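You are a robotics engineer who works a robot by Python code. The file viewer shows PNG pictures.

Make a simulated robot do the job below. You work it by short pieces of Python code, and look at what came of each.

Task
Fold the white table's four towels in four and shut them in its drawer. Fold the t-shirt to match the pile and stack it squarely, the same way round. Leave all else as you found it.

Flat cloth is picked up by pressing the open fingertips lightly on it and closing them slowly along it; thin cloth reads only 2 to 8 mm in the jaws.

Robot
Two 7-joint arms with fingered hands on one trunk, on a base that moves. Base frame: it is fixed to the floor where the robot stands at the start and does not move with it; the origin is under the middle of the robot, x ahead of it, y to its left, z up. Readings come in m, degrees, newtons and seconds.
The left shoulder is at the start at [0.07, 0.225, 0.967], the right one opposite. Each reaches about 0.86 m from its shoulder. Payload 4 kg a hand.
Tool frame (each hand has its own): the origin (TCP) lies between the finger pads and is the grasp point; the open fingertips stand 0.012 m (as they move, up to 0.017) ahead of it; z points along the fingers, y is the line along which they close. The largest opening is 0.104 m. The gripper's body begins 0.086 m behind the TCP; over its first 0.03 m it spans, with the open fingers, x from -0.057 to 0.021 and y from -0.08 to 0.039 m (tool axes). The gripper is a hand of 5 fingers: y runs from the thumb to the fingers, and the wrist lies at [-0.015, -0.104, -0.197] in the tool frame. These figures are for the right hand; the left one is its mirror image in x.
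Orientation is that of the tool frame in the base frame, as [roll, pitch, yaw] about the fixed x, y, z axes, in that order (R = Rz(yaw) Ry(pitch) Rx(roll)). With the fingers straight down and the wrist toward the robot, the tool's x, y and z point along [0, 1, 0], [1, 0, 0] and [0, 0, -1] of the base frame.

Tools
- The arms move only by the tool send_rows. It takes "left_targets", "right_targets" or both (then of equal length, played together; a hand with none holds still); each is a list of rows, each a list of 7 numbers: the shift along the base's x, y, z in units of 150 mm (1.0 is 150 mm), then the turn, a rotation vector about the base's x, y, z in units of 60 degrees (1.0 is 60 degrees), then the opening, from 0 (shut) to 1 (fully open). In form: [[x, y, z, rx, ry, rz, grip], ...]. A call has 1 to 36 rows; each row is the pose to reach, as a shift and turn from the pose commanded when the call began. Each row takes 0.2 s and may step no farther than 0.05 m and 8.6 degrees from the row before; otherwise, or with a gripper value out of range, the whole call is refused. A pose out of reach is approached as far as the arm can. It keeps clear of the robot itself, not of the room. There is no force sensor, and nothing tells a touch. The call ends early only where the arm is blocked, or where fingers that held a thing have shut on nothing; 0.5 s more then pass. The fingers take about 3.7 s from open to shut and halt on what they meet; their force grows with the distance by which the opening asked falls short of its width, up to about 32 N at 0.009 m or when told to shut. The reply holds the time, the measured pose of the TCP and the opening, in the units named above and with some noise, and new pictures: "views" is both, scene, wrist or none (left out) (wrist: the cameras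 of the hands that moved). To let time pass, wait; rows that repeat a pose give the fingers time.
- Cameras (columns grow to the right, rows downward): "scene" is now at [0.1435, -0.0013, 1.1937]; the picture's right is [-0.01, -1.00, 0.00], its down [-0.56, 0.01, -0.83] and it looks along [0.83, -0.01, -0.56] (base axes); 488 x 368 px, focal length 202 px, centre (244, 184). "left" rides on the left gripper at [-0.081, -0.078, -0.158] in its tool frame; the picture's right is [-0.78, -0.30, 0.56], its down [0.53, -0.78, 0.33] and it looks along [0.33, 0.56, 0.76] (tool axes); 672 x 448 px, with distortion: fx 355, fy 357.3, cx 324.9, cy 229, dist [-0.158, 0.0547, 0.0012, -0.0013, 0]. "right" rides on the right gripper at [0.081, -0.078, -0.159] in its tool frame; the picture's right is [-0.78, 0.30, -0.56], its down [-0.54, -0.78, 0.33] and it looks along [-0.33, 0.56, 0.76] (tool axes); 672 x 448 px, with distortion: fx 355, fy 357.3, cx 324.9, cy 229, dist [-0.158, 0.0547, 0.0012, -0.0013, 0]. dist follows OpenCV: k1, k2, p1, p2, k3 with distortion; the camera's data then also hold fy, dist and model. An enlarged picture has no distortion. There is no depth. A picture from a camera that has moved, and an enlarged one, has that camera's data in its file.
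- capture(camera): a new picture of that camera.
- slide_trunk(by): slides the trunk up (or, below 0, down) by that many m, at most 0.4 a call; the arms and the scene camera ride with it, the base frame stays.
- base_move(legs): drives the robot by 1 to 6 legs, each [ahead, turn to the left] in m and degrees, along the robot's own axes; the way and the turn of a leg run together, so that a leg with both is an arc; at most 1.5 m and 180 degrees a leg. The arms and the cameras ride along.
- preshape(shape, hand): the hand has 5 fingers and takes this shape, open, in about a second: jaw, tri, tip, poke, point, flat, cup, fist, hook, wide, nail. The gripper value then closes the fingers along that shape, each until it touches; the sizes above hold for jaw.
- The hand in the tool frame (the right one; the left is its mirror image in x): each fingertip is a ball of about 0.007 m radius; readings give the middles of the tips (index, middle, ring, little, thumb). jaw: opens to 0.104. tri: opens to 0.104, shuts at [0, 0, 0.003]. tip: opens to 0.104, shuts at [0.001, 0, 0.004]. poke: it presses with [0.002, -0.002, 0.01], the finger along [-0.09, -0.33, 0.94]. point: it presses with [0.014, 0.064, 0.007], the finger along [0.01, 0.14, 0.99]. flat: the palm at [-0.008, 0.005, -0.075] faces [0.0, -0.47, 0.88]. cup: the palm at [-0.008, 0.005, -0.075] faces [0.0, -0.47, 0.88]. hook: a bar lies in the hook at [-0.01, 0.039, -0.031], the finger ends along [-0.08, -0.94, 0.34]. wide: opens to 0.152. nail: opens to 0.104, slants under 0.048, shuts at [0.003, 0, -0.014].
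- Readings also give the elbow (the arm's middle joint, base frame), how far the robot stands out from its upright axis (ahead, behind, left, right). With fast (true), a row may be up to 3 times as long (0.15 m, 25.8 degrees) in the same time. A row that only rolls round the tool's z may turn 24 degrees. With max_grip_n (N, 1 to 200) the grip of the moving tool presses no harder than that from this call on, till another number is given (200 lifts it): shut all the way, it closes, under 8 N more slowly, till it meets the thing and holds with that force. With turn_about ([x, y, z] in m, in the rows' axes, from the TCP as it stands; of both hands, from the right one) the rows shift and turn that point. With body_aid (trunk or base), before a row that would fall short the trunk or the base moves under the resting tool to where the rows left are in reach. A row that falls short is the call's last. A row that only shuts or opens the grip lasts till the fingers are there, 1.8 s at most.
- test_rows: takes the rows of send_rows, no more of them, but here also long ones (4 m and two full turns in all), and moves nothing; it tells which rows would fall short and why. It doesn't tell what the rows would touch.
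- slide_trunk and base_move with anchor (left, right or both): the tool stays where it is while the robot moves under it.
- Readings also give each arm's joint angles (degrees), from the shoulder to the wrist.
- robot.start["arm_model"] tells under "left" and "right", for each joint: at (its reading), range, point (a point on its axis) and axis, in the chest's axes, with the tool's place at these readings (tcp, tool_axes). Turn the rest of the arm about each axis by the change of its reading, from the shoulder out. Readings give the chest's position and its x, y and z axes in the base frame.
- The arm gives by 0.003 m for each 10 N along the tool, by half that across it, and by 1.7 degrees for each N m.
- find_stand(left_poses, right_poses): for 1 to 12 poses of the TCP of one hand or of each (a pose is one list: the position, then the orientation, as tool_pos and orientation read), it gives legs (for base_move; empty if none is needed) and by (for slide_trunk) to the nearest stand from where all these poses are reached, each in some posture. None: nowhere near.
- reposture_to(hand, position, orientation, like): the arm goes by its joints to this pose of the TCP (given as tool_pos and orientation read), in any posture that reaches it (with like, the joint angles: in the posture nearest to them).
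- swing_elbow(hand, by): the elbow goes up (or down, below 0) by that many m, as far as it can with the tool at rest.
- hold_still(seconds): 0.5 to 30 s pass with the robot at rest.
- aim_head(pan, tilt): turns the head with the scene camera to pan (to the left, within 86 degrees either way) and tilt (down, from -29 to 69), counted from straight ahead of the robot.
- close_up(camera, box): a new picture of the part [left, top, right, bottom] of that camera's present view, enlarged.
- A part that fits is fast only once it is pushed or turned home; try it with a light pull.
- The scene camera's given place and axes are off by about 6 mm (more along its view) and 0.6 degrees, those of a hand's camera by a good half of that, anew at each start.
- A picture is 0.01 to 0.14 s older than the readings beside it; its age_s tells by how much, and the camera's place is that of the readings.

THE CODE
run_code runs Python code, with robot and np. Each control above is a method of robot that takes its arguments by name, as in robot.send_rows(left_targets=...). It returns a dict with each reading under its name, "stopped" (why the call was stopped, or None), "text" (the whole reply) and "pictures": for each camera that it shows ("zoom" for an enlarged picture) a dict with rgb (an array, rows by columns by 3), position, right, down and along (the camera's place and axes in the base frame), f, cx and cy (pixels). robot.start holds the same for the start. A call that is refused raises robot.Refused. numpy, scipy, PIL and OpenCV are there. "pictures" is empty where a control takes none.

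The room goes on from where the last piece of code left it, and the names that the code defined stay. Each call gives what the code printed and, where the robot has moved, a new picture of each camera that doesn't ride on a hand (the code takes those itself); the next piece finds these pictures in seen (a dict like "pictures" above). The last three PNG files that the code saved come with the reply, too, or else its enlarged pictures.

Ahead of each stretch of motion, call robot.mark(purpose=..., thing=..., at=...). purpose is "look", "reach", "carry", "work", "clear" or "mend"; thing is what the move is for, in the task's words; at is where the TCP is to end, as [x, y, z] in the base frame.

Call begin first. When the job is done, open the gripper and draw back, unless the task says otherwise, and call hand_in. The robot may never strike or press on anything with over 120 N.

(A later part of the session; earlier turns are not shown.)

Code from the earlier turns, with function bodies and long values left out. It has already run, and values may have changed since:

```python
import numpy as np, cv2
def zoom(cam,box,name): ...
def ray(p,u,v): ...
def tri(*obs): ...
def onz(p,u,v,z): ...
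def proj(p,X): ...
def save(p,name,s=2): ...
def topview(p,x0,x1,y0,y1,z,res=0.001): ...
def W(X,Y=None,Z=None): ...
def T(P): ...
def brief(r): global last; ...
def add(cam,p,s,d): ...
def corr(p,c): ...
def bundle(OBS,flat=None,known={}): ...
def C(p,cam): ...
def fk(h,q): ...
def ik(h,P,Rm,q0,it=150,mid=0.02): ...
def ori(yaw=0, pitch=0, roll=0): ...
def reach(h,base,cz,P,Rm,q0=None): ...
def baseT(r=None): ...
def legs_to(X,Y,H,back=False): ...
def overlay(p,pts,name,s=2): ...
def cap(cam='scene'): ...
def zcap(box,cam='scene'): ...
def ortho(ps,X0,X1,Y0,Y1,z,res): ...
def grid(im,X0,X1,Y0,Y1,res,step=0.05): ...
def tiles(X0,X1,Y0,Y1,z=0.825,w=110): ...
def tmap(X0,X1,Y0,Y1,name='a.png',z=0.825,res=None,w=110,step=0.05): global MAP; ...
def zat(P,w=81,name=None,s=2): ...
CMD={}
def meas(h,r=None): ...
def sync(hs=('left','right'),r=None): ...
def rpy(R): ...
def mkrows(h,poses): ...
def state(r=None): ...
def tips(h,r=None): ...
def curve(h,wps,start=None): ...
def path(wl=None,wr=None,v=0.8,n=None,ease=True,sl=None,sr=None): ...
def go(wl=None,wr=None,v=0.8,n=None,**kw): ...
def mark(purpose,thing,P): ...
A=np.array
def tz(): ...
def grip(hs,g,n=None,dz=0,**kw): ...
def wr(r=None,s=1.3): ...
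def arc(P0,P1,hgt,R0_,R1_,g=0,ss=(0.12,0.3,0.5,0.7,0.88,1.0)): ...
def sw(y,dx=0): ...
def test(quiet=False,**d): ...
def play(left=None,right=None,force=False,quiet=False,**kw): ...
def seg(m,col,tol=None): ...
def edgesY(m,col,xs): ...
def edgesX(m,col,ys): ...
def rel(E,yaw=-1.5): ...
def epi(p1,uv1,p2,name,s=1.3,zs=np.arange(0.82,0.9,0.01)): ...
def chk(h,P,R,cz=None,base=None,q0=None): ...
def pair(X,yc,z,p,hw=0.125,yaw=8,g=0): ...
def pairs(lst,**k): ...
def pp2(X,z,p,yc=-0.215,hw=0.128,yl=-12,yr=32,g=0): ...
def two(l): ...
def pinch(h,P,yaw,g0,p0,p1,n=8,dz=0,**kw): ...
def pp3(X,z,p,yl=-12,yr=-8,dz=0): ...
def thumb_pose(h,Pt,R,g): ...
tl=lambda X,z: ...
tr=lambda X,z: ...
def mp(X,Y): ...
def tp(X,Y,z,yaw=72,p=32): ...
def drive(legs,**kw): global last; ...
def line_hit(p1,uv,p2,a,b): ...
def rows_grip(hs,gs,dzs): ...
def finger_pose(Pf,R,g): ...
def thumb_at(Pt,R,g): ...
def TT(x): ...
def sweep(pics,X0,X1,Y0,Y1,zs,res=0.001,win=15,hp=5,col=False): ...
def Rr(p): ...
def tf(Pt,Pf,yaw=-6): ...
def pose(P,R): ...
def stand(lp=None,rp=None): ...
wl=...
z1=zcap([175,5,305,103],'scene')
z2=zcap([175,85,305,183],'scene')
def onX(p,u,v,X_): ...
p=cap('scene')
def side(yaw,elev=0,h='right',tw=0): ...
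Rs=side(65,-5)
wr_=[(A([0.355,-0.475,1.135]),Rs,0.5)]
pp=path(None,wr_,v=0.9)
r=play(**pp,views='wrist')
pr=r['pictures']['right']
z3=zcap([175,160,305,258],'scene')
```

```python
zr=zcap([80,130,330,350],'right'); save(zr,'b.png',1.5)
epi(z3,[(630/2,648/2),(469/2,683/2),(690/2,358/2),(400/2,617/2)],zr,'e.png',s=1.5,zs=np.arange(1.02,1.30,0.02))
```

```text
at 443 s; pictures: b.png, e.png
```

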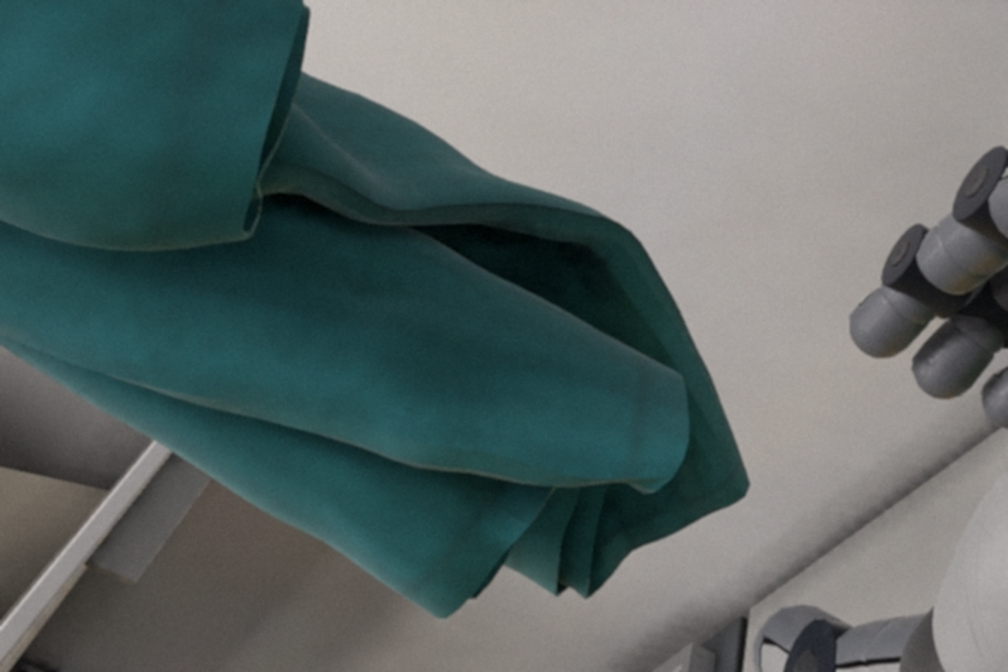

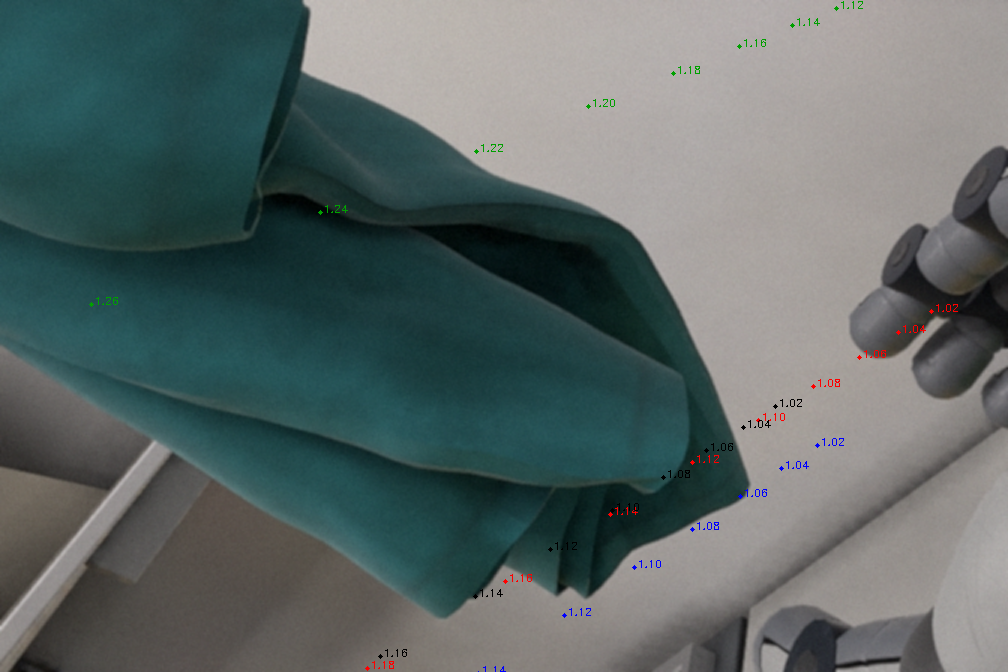

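```python
print('corner',TT(tri((z3,612/2,645/2),(zr,652/1.5,492/1.5))))
print('hem other end',TT(tri((z3,648/2,632/2),(zr,685/1.5,378/1.5))))
print('hem mid',TT(tri((z3,640/2,648/2),(zr,688/1.5,450/1.5))))
print('far corner',TT(tri((z3,469/2,683/2),(zr,748/1.5,490/1.5))))
print('front fold',TT(tri((z3,385/2,615/2),(zr,448/1.5,617/1.5))))
print('sleeve',TT(tri((z3,690/2,358/2),(zr,252/1.5,237/1.5))))
epi(z3,[(570/2,570/2),(540/2,510/2),(590/2,600/2),(633/2,560/2),(648/2,632/2)],zr,'e.png',s=1.5,zs=np.arange(1.10,1.20,0.01))
```

```text
corner (array([ 0.424 , -0.3769,  1.1275]), [0.0006, 0.0006])
hem other end (array([ 0.4491, -0.3934,  1.1276]), [0.0083, 0.0083])
hem mid (array([ 0.4334, -0.3881,  1.1231]), [0.0018, 0.0018])
far corner (array([ 0.5074, -0.3219,  1.0566]), [0.0003, 0.0003])
front fold (array([ 0.415 , -0.2961,  1.1446]), [0.0004, 0.0004])
sleeve (array([ 0.4057, -0.3992,  1.2471]), [0.0003, 0.0003])
at 443 s; pictures: e.png
```

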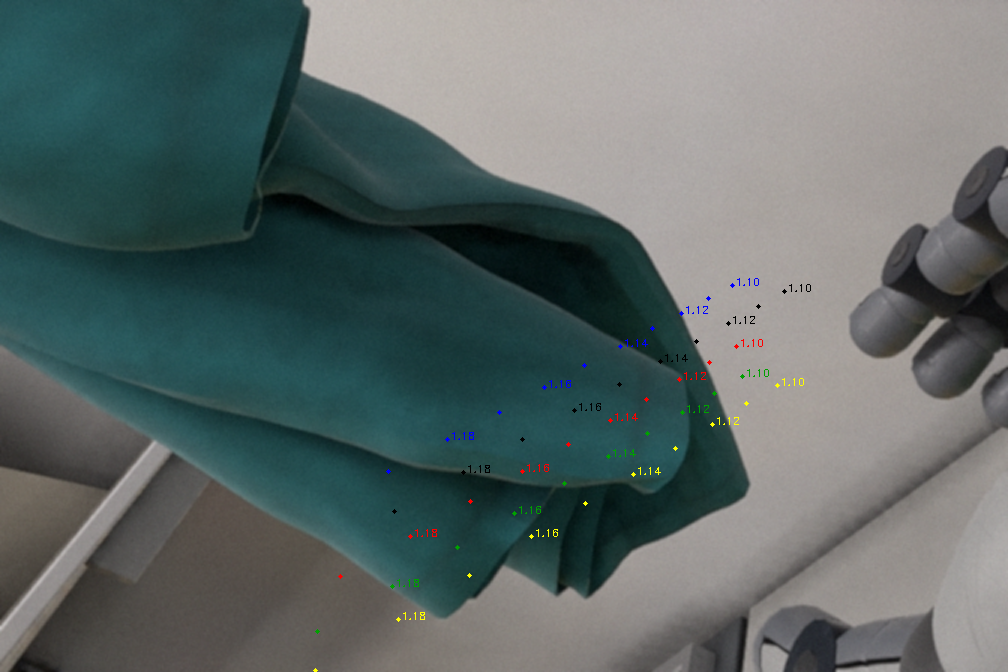

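```python
Rs=side(42,0)
Pg=A([0.431,-0.371,1.150])
wr_=[(Pg-Rs[:,2]*0.06,Rs,0.45),(Pg,Rs,0.42)]
pp=path(None,wr_,v=0.55); print(len(pp['right']),test(**pp))
r=play(**pp,views='wrist')
pr=r['pictures']['right']; save(pr,'b.png',1.4)
z3=zcap([195,185,305,268],'scene'); save(z3,'z3.png',2)
```

```text
8 True
left [ 0.4183 -0.3291  1.6234] err mm [-0.2  0.2 -0.4] deg 0.1 w 0.0062 elb [ 0.17 -0.09  1.3 ] q [109, 8, -35, 72, 22, -53, 33]
right [ 0.4311 -0.3705  1.1499] err mm [ 0.1  0.5 -0.1] deg 0.2 w 0.0445 elb [ 0.12 -0.69  1.01] q [55, 24, -57, 113, -16, -71, 152]
t 445.1 cz 1.1761 stopped None
at 446 s; pictures: scene, b.png, z3.png
```

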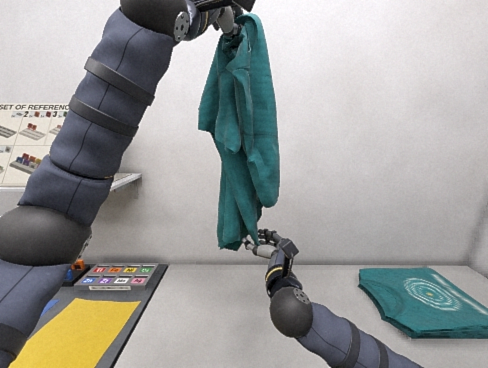

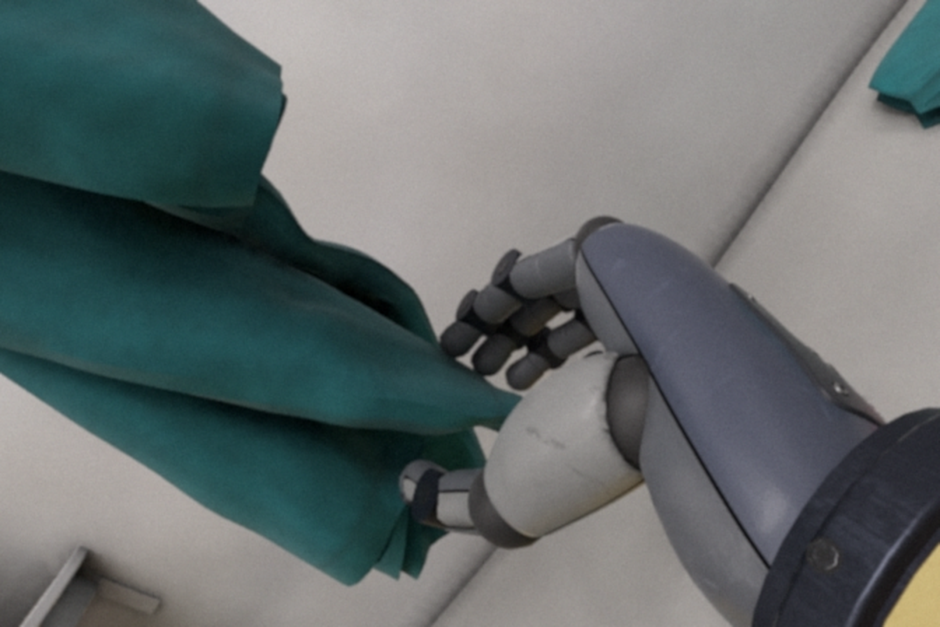

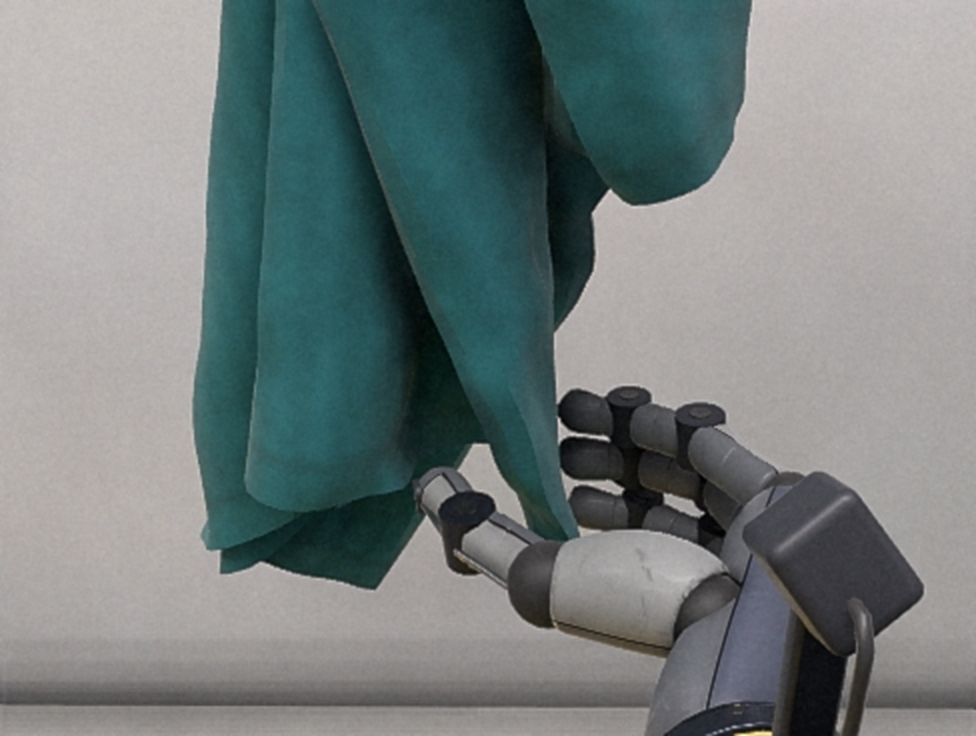

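```python
r=grip(['right'],0,n=9,max_grip_n=200,views='wrist')
save(r['pictures']['right'],'b.png',1.2)
print(tips('right'))
mark('carry','t-shirt',A([0.42,-0.45,1.68]))
wl=[(A([0.42,-0.27,1.58]),ori(-20,72),0),(A([0.42,-0.15,1.47]),ori(-22,62),0),(A([0.42,-0.13,1.36]),ori(-25,52),0)]
wr_=[(A([0.42,-0.47,1.20]),side(30,0,tw=-30),0),(A([0.42,-0.59,1.38]),ori(15,72),0),(A([0.42,-0.56,1.56]),ori(10,72),0)]
print(side(30,0,tw=-30).round(2),side(30,0,tw=30).round(2),ori(15,72).round(2))
```

```text
left [ 0.4185 -0.329   1.6232] err mm [-0.   0.3 -0.6] deg 0.0 w 0.0062 elb [ 0.17 -0.09  1.3 ] q [109, 8, -35, 72, 22, -53, 33]
right [ 0.4309 -0.3709  1.1498] err mm [-0.1  0.1 -0.2] deg 0.2 w 0.0069 elb [ 0.12 -0.69  1.01] q [55, 24, -57, 113, -16, -71, 152]
t 449.5 cz 1.1761 stopped None
[[ 0.4383 -0.3745  1.1606]
 [ 0.441  -0.3781  1.1377]
 [ 0.4363 -0.3778  1.1231]
 [ 0.4288 -0.3867  1.1063]
 [ 0.4306 -0.3729  1.149 ]]
[[-0.25  0.43  0.87]
 [ 0.43 -0.75  0.5 ]
 [ 0.87  0.5   0.  ]] [[ 0.25  0.43  0.87]
 [-0.43 -0.75  0.5 ]
 [ 0.87 -0.5   0.  ]] [[-0.26  0.3   0.92]
 [ 0.97  0.08  0.25]
 [ 0.    0.95 -0.31]]
at 450 s; pictures: scene, b.png
```

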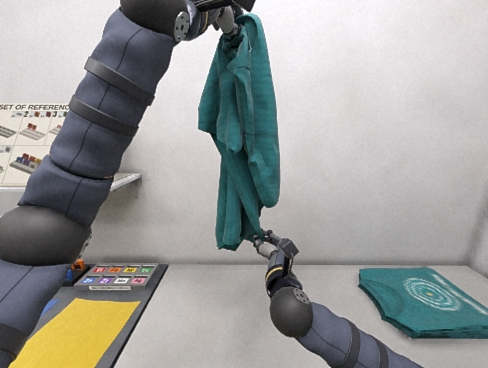

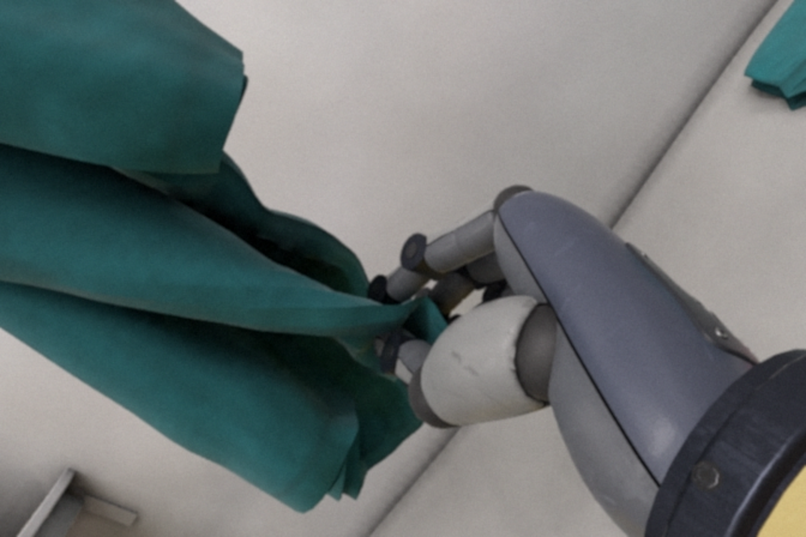

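```python
wl=[(A([0.42,-0.27,1.58]),ori(-20,72),0),(A([0.42,-0.15,1.47]),ori(-22,62),0),(A([0.42,-0.13,1.38]),ori(-25,52),0)]
wr_=[(A([0.42,-0.47,1.20]),side(30,0,tw=-30),0),(A([0.42,-0.59,1.38]),ori(15,72),0),(A([0.42,-0.56,1.56]),ori(10,72),0)]
r=go(wl,wr_,v=0.75,views='wrist')
wr(r)
p=cap('scene'); save(p,'s.png',2)
```

```text
left [ 0.4197 -0.1302  1.3801] err mm [-0.3 -0.2  0.1] deg 0.4 w 0.0059 elb [0.11 0.09 1.15] q [81, 42, -25, 98, 59, -64, 16]
right [ 0.4197 -0.5594  1.5603] err mm [-0.3  0.6  0.3] deg 0.2 w 0.0029 elb [ 0.05 -0.8   1.33] q [127, 46, -78, 87, 43, -43, 54]
t 456.5 cz 1.176 stopped None
at 458 s; pictures: scene, a.png, b.png, s.png
```

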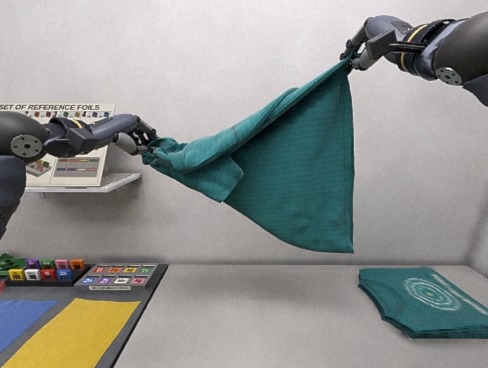

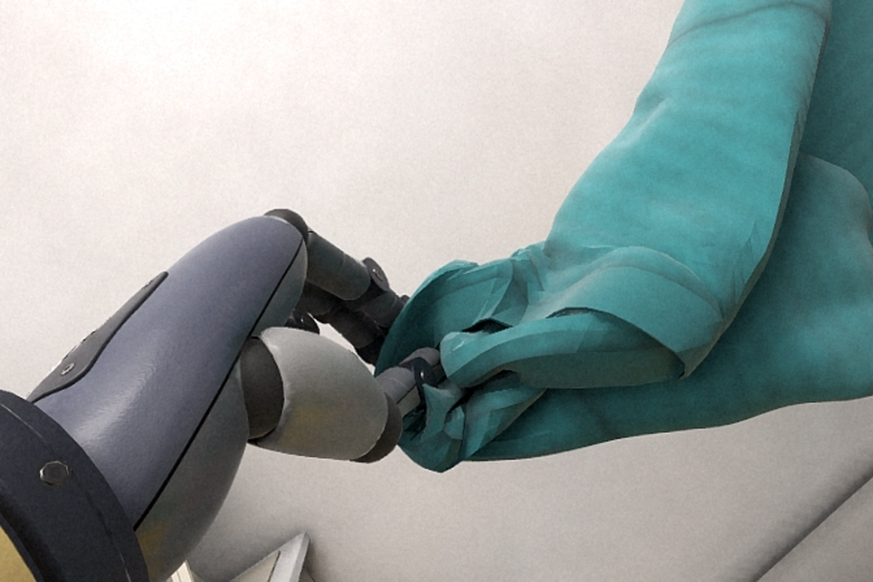

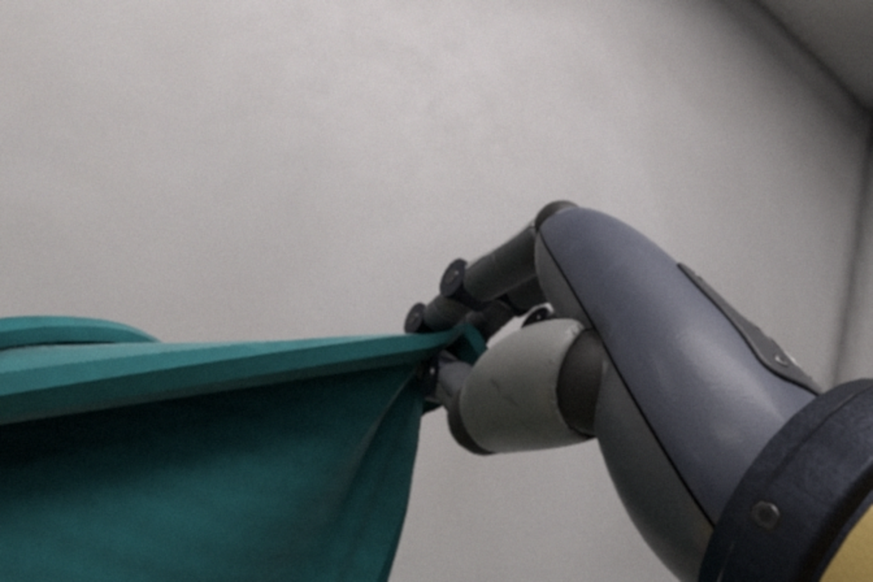

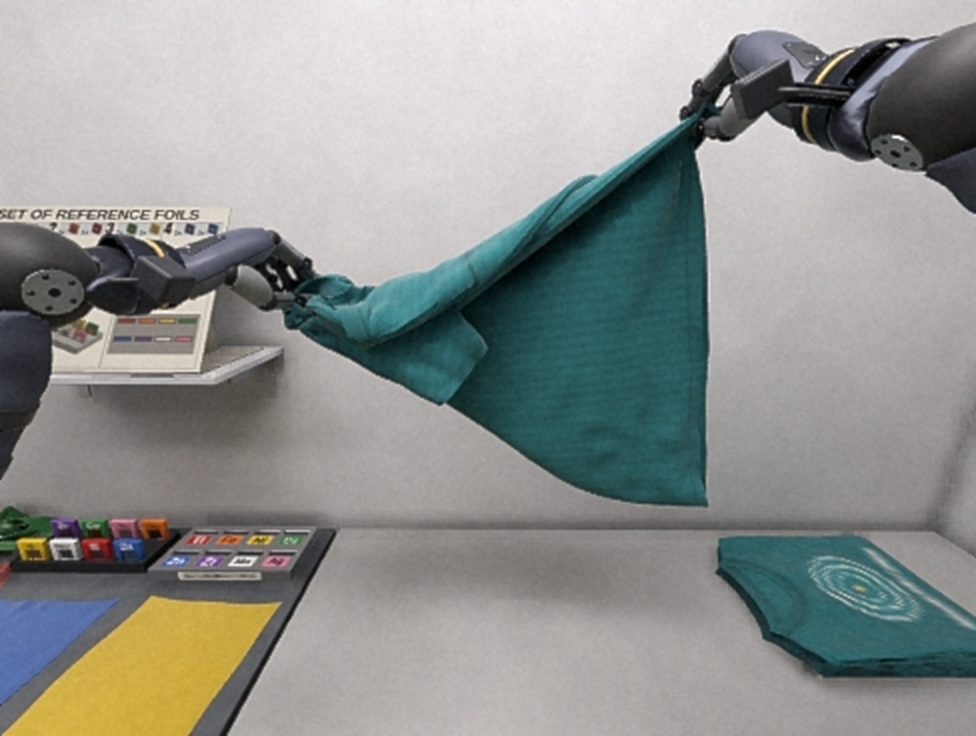

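```python
mark('work','t-shirt',A([0.42,-0.46,1.68]))
wl=[(A([0.42,-0.19,1.30]),ori(-32,42),0),(A([0.42,-0.265,1.255]),ori(-40,34),0)]
wr_=[(A([0.42,-0.52,1.63]),ori(10,72),0),(A([0.42,-0.46,1.68]),ori(10,72),0)]
r=go(wl,wr_,v=0.6,views='none')
mark('clear','t-shirt',A([0.33,-0.18,1.22]))
rows=[(A([0.42,-0.265,1.255]),ori(-40,34),g) for g in (0.12,0.18,0.24,0.3,0.36)]
rows+=[(A([0.42,-0.265,1.255])+A([-0.09,0.09,0.0])*s,ori(-40,34+30*s),g) for s,g in ((0.1,0.42),(0.3,0.46),(0.55,0.5),(0.8,0.5),(1,0.5))]
r=play(left=rows,views='wrist')
r=robot.hold_still(seconds=1.0); last=r
save(cap('left'),'a.png',1.3)
p=cap('scene'); save(p,'s.png',2)
```

```text
left [ 0.4189 -0.2653  1.2554] err mm [-1.1 -0.3  0.4] deg 0.4 w 0.0038 elb [0.15 0.04 1.13] q [78, 31, -35, 97, 65, -69, 12]
right [ 0.4198 -0.4597  1.6797] err mm [-0.2  0.3 -0.3] deg 0.2 w 0.0029 elb [ 0.07 -0.67  1.41] q [137, 20, -77, 56, 52, -45, 43]
t 459.6 cz 1.1758 stopped None
left [ 0.3297 -0.1756  1.255 ] err mm [-0.3 -0.6  0. ] deg 0.4 w 0.0507 elb [0.01 0.14 1.03] q [39, 52, -9, 125, 67, -35, 12]
right [ 0.4205 -0.4602  1.6795] err mm [ 0.5 -0.2 -0.5] deg 0.1 w 0.0029 elb [ 0.07 -0.67  1.41] q [137, 21, -77, 57, 52, -45, 43]
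t 463.8 cz 1.1764 stopped None
at 466 s; pictures: scene, a.png, s.png
```

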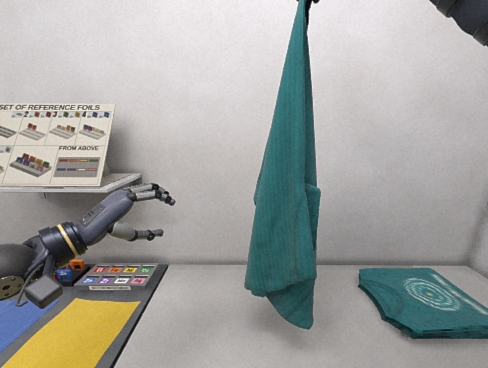

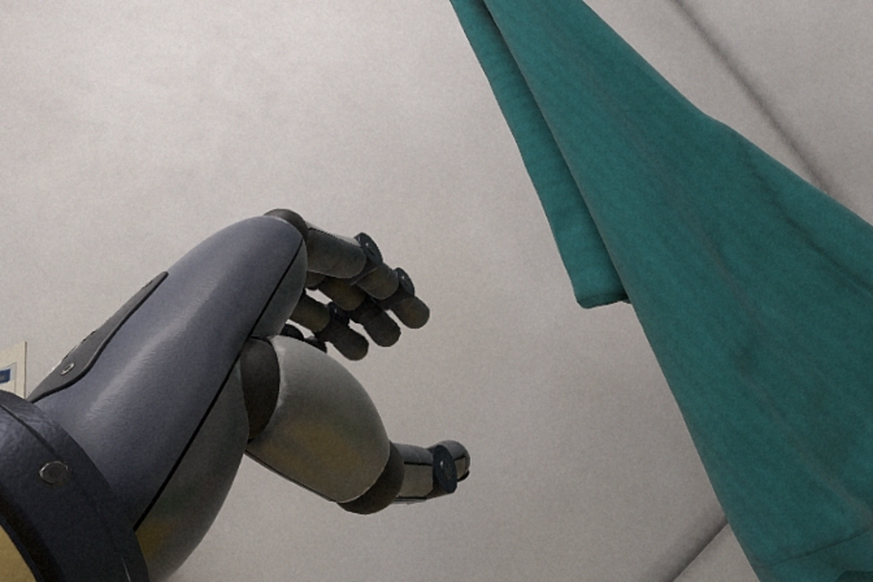

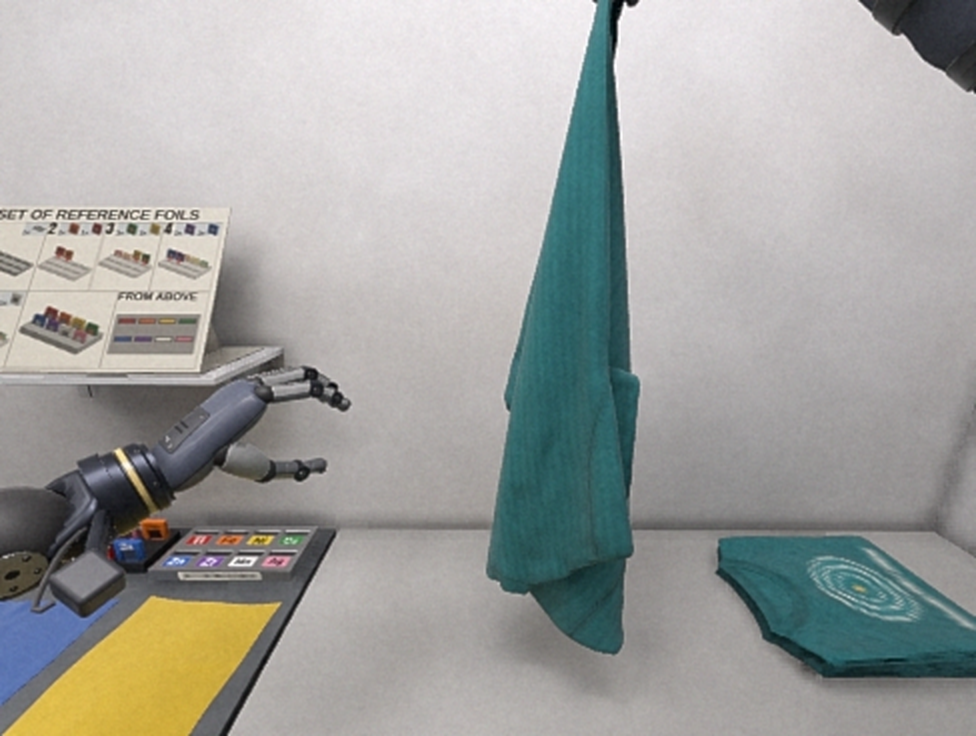

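```python
z2=zcap([225,245,345,335],'scene'); save(z2,'z2.png',2)
z1=zcap([225,170,345,260],'scene'); save(z1,'z1.png',2)
zl=zcap([400,150,672,447],'left'); save(zl,'a.png',1.4)
```

```text
at 467 s; pictures: z2.png, z1.png, a.png
```

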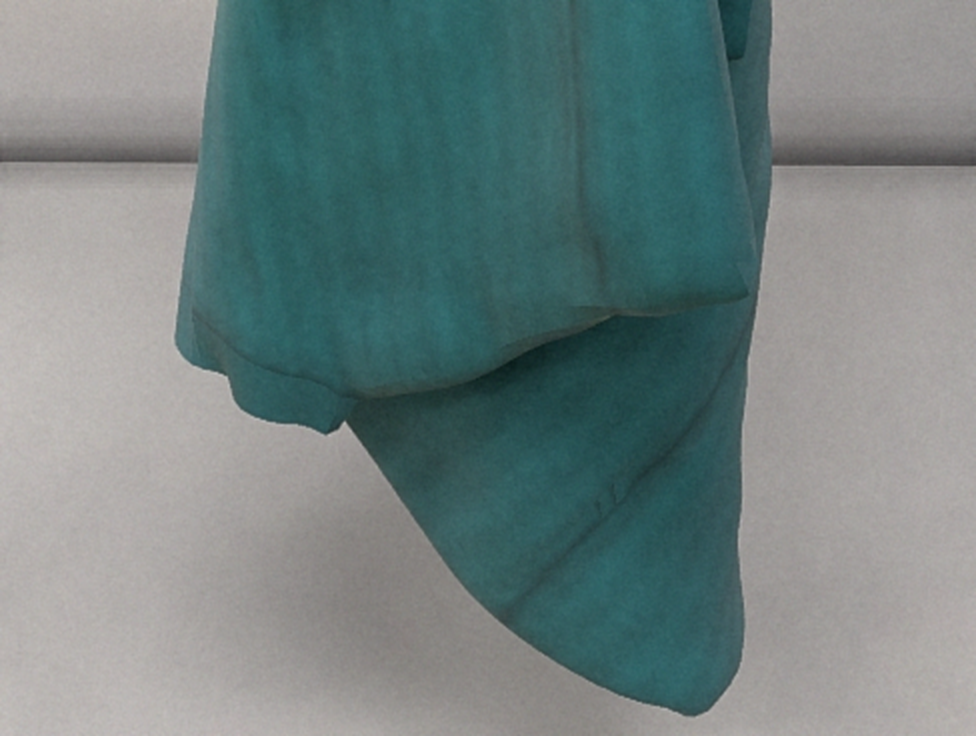

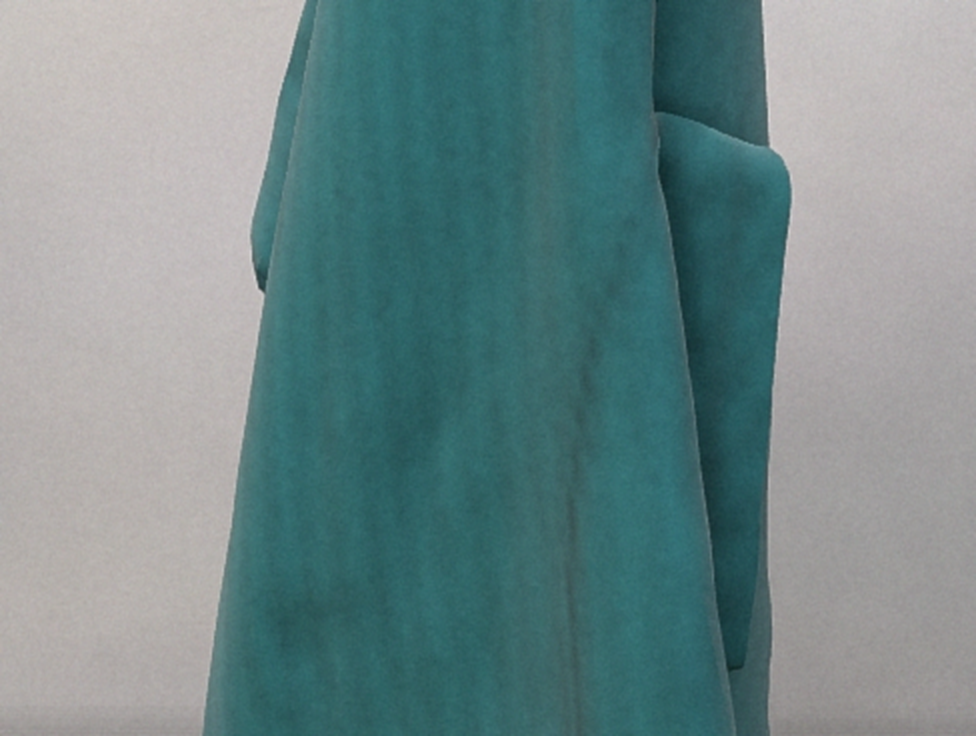

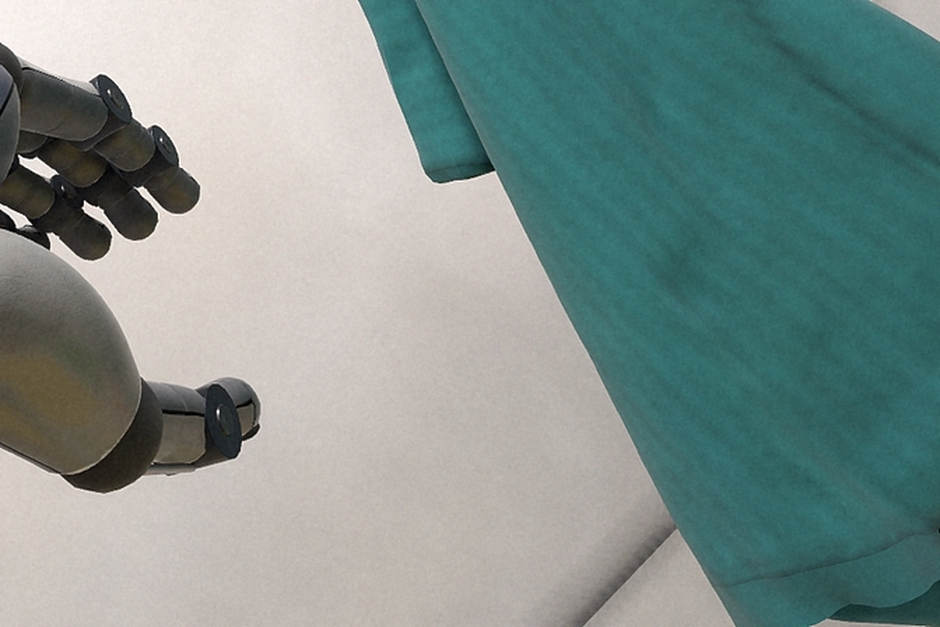

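```python
mark('reach','t-shirt shoulder',A([0.33,-0.37,1.15]))
r=robot.slide_trunk(by=0.10); last=r; sync(); state()
Pr=CMD['right'][0]
wl=[(A([0.26,-0.20,1.24]),ori(-30,85),0.5),(A([0.20,-0.29,1.135]),ori(-22,110),0.5)]
wr_=[(A([0.395,-0.405,Pr[2]+0.005]),ori(10,72),0),(A([0.37,-0.35,Pr[2]+0.01]),ori(10,72),0)]
pp=path(wl,wr_,n=15); print(test(**pp))
for P_,R_,g in wl+[(A([0.33,-0.38,1.16]),ori(-22,112),0)]: chk('left',P_,R_)
```

```text
left [ 0.3299 -0.1751  1.3544] err mm [0. 0. 0.] deg 0.0 w 0.0507 elb [0.01 0.13 1.13] q [39, 52, -9, 125, 67, -35, 12]
right [ 0.4207 -0.4602  1.7794] err mm [0. 0. 0.] deg 0.0 w 0.0029 elb [ 0.07 -0.67  1.51] q [138, 21, -78, 56, 52, -45, 43]
t 468.6 cz 1.2763 stopped None
True
left [ 0.26 -0.2   1.24] e 0.0 [ -5.  29.  -4. 139.  31.  -3.   5.] [-0.14  0.04  0.99]
left [ 0.2   -0.29   1.135] e 0.0 [-15.  11. -27. 114.   7.  51.  -9.] [-0.21 -0.07  0.96]
left [ 0.33 -0.38  1.16] e 0.0 [ 10.  -5. -28.  89.   5.  49.  -9.] [-0.07 -0.16  0.96]
at 469 s; pictures: scene
```

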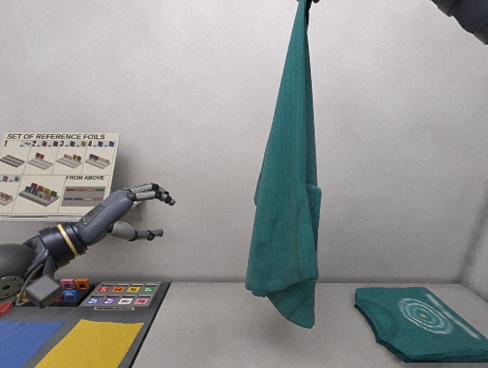

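```python
r=play(**pp,views='none')
r=robot.hold_still(seconds=1.5); last=r
p=cap('scene'); save(p,'s.png',2)
pl=cap('left'); save(pl,'a.png',1.3)
```

```text
left [ 0.1993 -0.29    1.1358] err mm [-0.7 -0.   0.8] deg 0.5 w 0.0507 elb [-0.2  -0.06  0.96] q [-14, 13, -29, 114, 12, 52, -14]
right [ 0.3695 -0.3501  1.7901] err mm [-0.5 -0.1  0.7] deg 0.1 w 0.0029 elb [ 0.06 -0.61  1.54] q [142, 9, -78, 56, 47, -54, 53]
t 473.7 cz 1.2765 stopped None
at 476 s; pictures: scene, s.png, a.png
```

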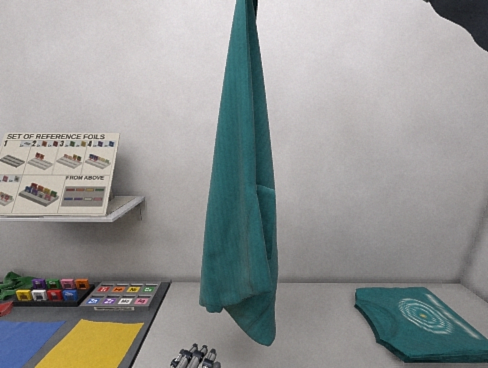

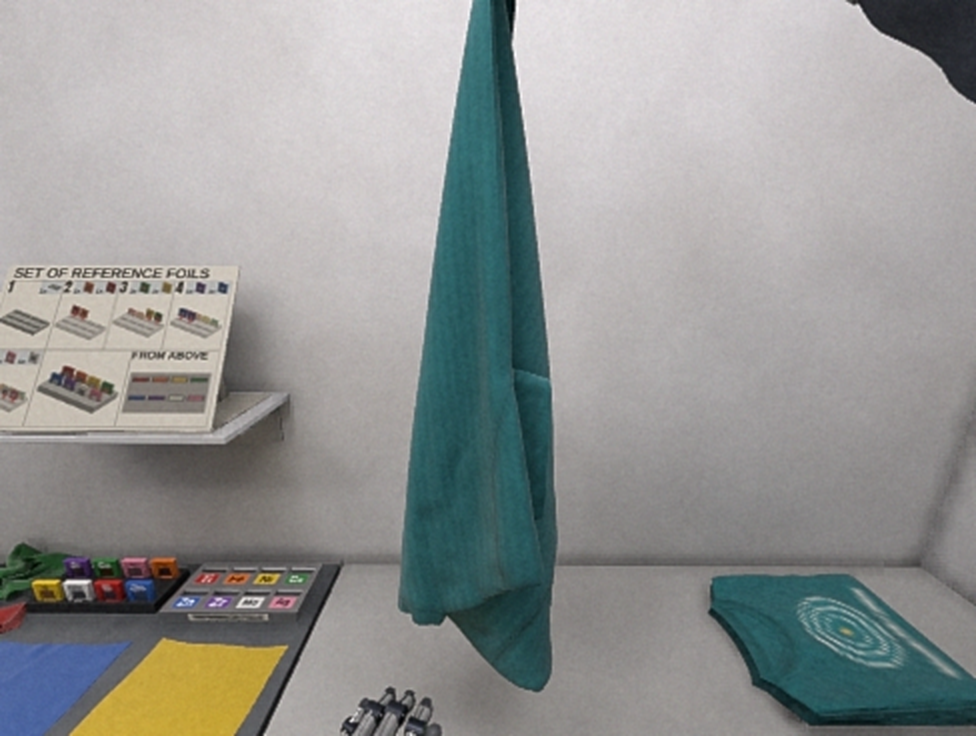

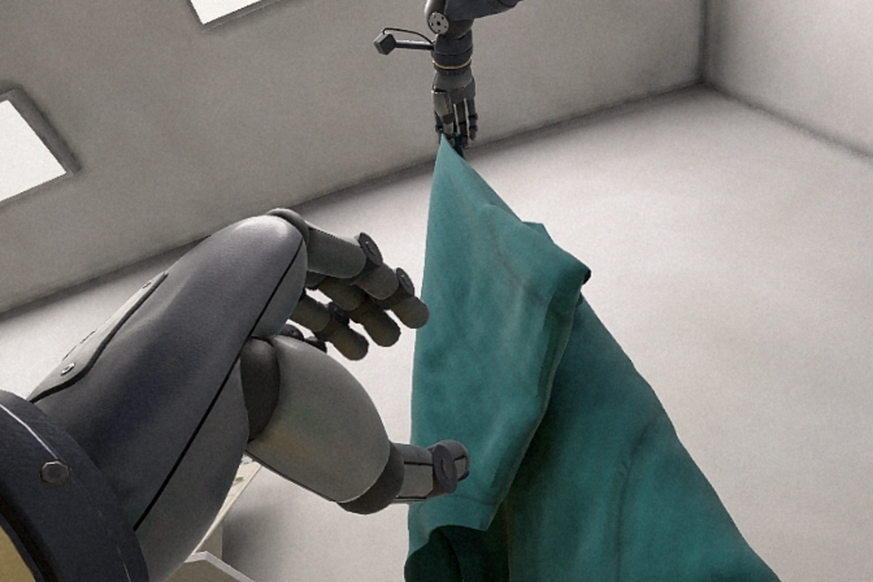

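```python
zl=zcap([300,160,600,447],'left'); save(zl,'a.png',1.5)
z2=zcap([190,265,290,340],'scene'); save(z2,'z2.png',2)
```

```text
at 476 s; pictures: a.png, z2.png
```

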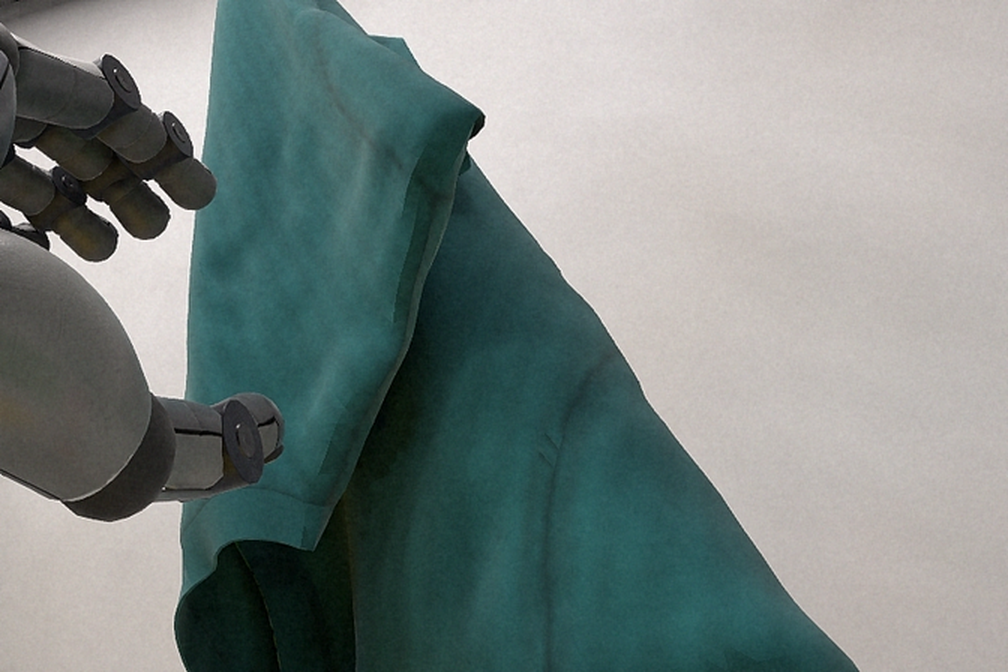

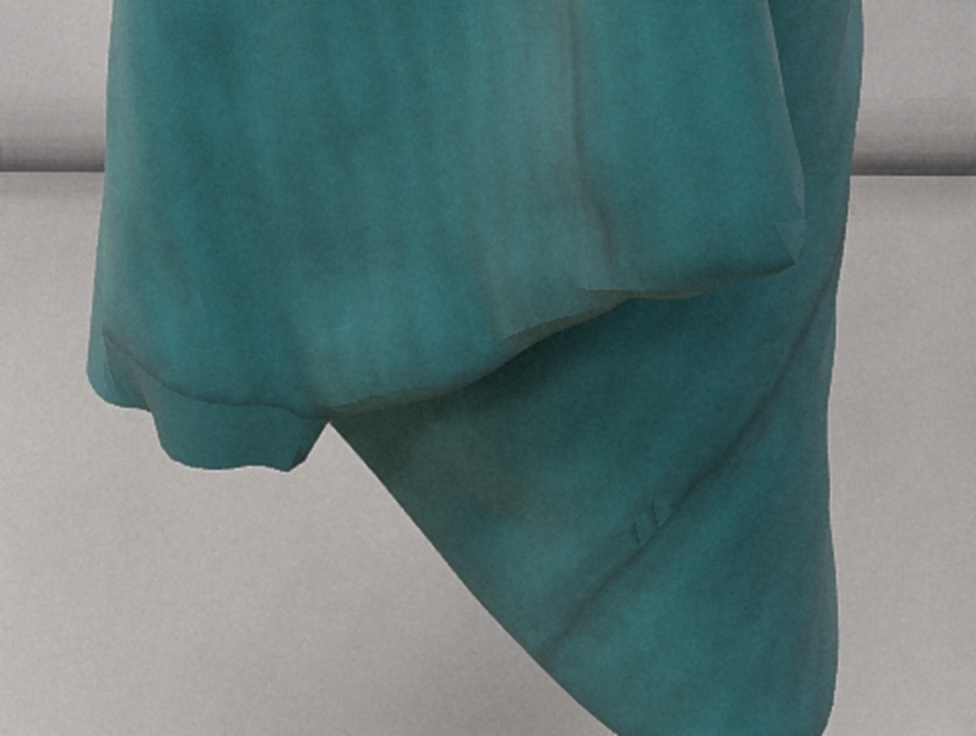

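```python
print('neck pt',TT(tri((z2,290/2,471/2),(zl,314/1.5,550/1.5))))
print('band/shoulder',TT(tri((z2,328/2,418/2),(zl,333/1.5,508/1.5))))
print('S',TT(tri((z2,615/2,278/2),(zl,408/1.5,170/1.5))))
print('sleeve bend',TT(tri((z2,795/2,262/2),(zl,483/1.5,115/1.5))))
print('far tick',TT(tri((z2,645/2,528/2),(zl,548/1.5,452/1.5))))
epi(z2,[(500/2,360/2),(420/2,402/2),(580/2,160/2),(570/2,30/2)],zl,'e.png',s=1.5,zs=np.arange(1.10,1.28,0.01))
```

```text
neck pt (array([ 0.3148, -0.2885,  1.1195]), [0.0009, 0.0009])
band/shoulder (array([ 0.3173, -0.2976,  1.1328]), [0.0009, 0.0009])
S (array([ 0.2614, -0.3614,  1.2279]), [0.0001, 0.0001])
sleeve bend (array([ 0.2543, -0.3957,  1.2389]), [0.0002, 0.0002])
far tick (array([ 0.2965, -0.3707,  1.1247]), [0.0007, 0.0007])
at 476 s; pictures: e.png
```

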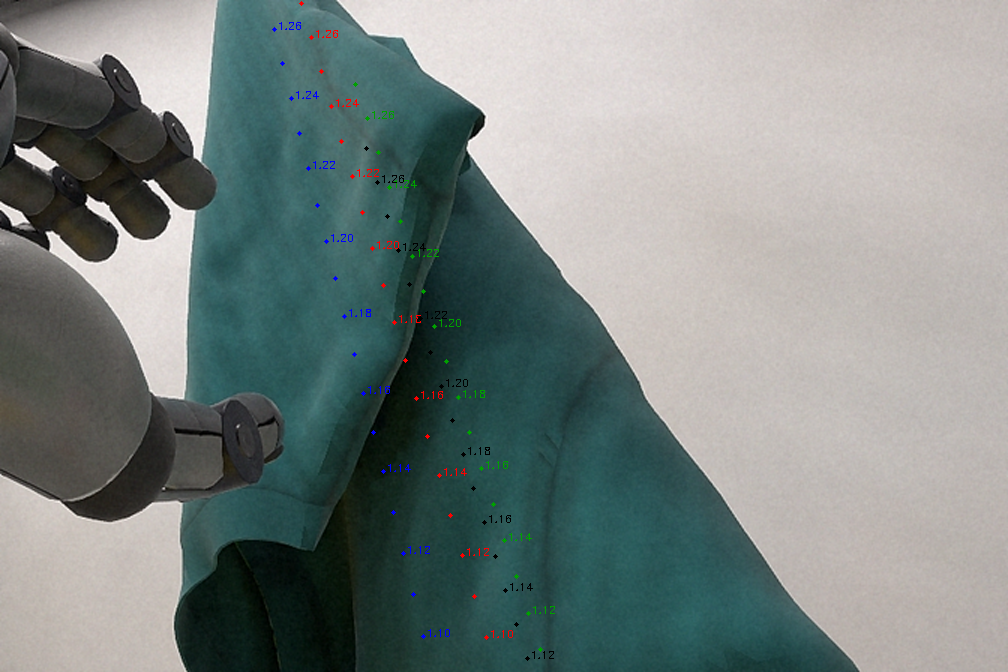

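```python
R1=ori(-18,130)
wl=[thumb_at([0.235,-0.335,1.15],ori(-20,120),0.48),thumb_at([0.274,-0.355,1.195],R1,0.45),thumb_at([0.283,-0.357,1.222],R1,0.45),thumb_at([0.283,-0.357,1.243],R1,0.45)]
r=go(wl,None,n=11,views='wrist')
print(tips('left'))
save(r['pictures']['left'],'a.png',1.4)
z2=zcap([190,225,300,308],'scene'); save(z2,'z2.png',2)
```

```text
left [ 0.2611 -0.3501  1.2653] err mm [-0.6 -0.   0.2] deg 0.5 w 0.0475 elb [-0.05 -0.13  0.96] q [13, 1, -36, 103, 15, 55, -24]
right [ 0.3697 -0.3499  1.79  ] err mm [-0.3  0.1  0.6] deg 0.1 w 0.0029 elb [ 0.06 -0.61  1.54] q [142, 9, -78, 55, 47, -54, 53]
t 478.2 cz 1.2758 stopped None
[[ 0.2442 -0.351   1.2906]
 [ 0.2483 -0.3347  1.2922]
 [ 0.2503 -0.3173  1.2897]
 [ 0.2446 -0.3011  1.2827]
 [ 0.2828 -0.3572  1.2419]]
at 479 s; pictures: scene, a.png, z2.png
```

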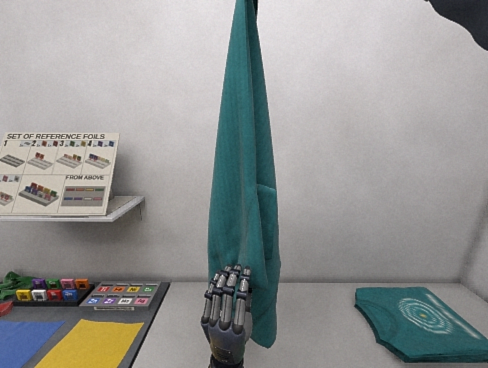

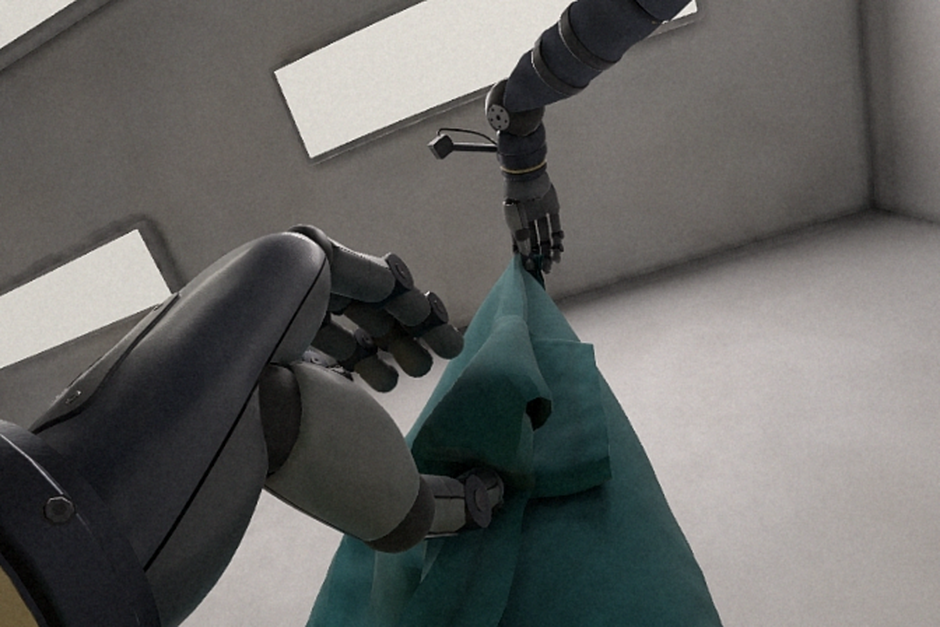

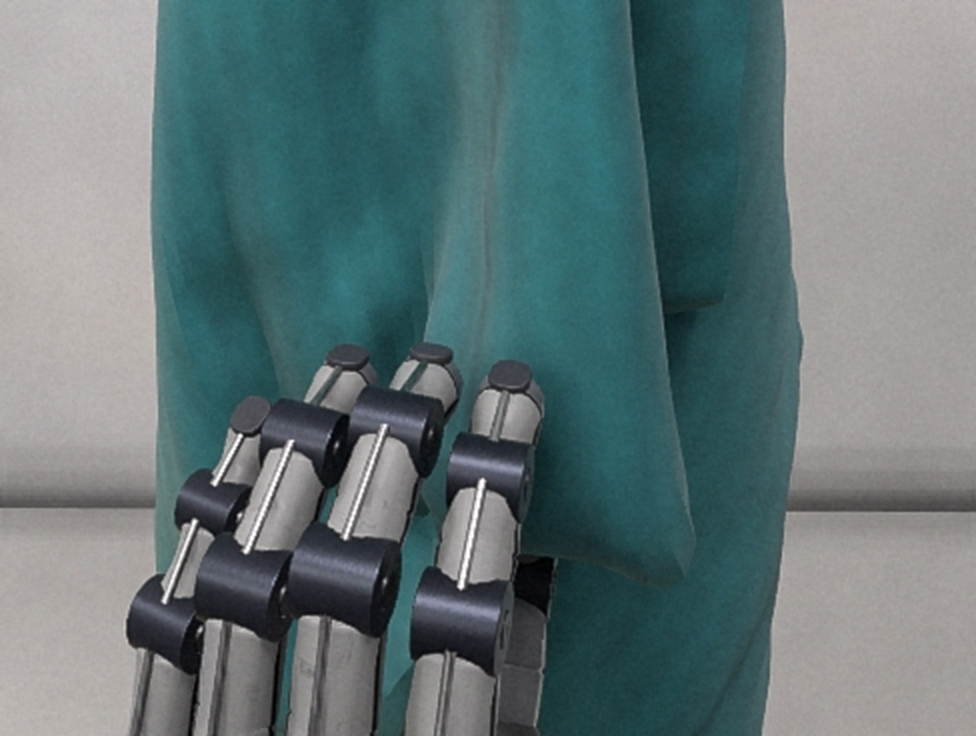

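```python
rows=[]
for i,g in enumerate(np.linspace(0.40,0,9)):
    s=(i+1)/9
    rows.append(thumb_at(A([0.283,-0.357,1.243])+s*A([-0.006,0.003,0.012]),R1,g))
r=play(left=rows,views='wrist',max_grip_n=200)
print(tips('left'))
save(r['pictures']['left'],'a.png',1.4)
z2=zcap([190,225,300,308],'scene'); save(z2,'z2.png',2)
```

```text
left [ 0.2698 -0.3513  1.2593] err mm [-0.1  0.4  0.1] deg 0.5 w 0.0 elb [-0.04 -0.13  0.96] q [14, 1, -35, 100, 15, 56, -23]
right [ 0.3697 -0.3499  1.79  ] err mm [-0.3  0.1  0.6] deg 0.1 w 0.0029 elb [ 0.06 -0.61  1.54] q [142, 9, -78, 55, 47, -54, 53]
t 481.9 cz 1.2758 stopped None
[[ 0.2667 -0.3574  1.2673]
 [ 0.2712 -0.34    1.2684]
 [ 0.2781 -0.3257  1.2615]
 [ 0.2699 -0.307   1.2555]
 [ 0.2789 -0.3544  1.2555]]
at 483 s; pictures: scene, a.png, z2.png
```

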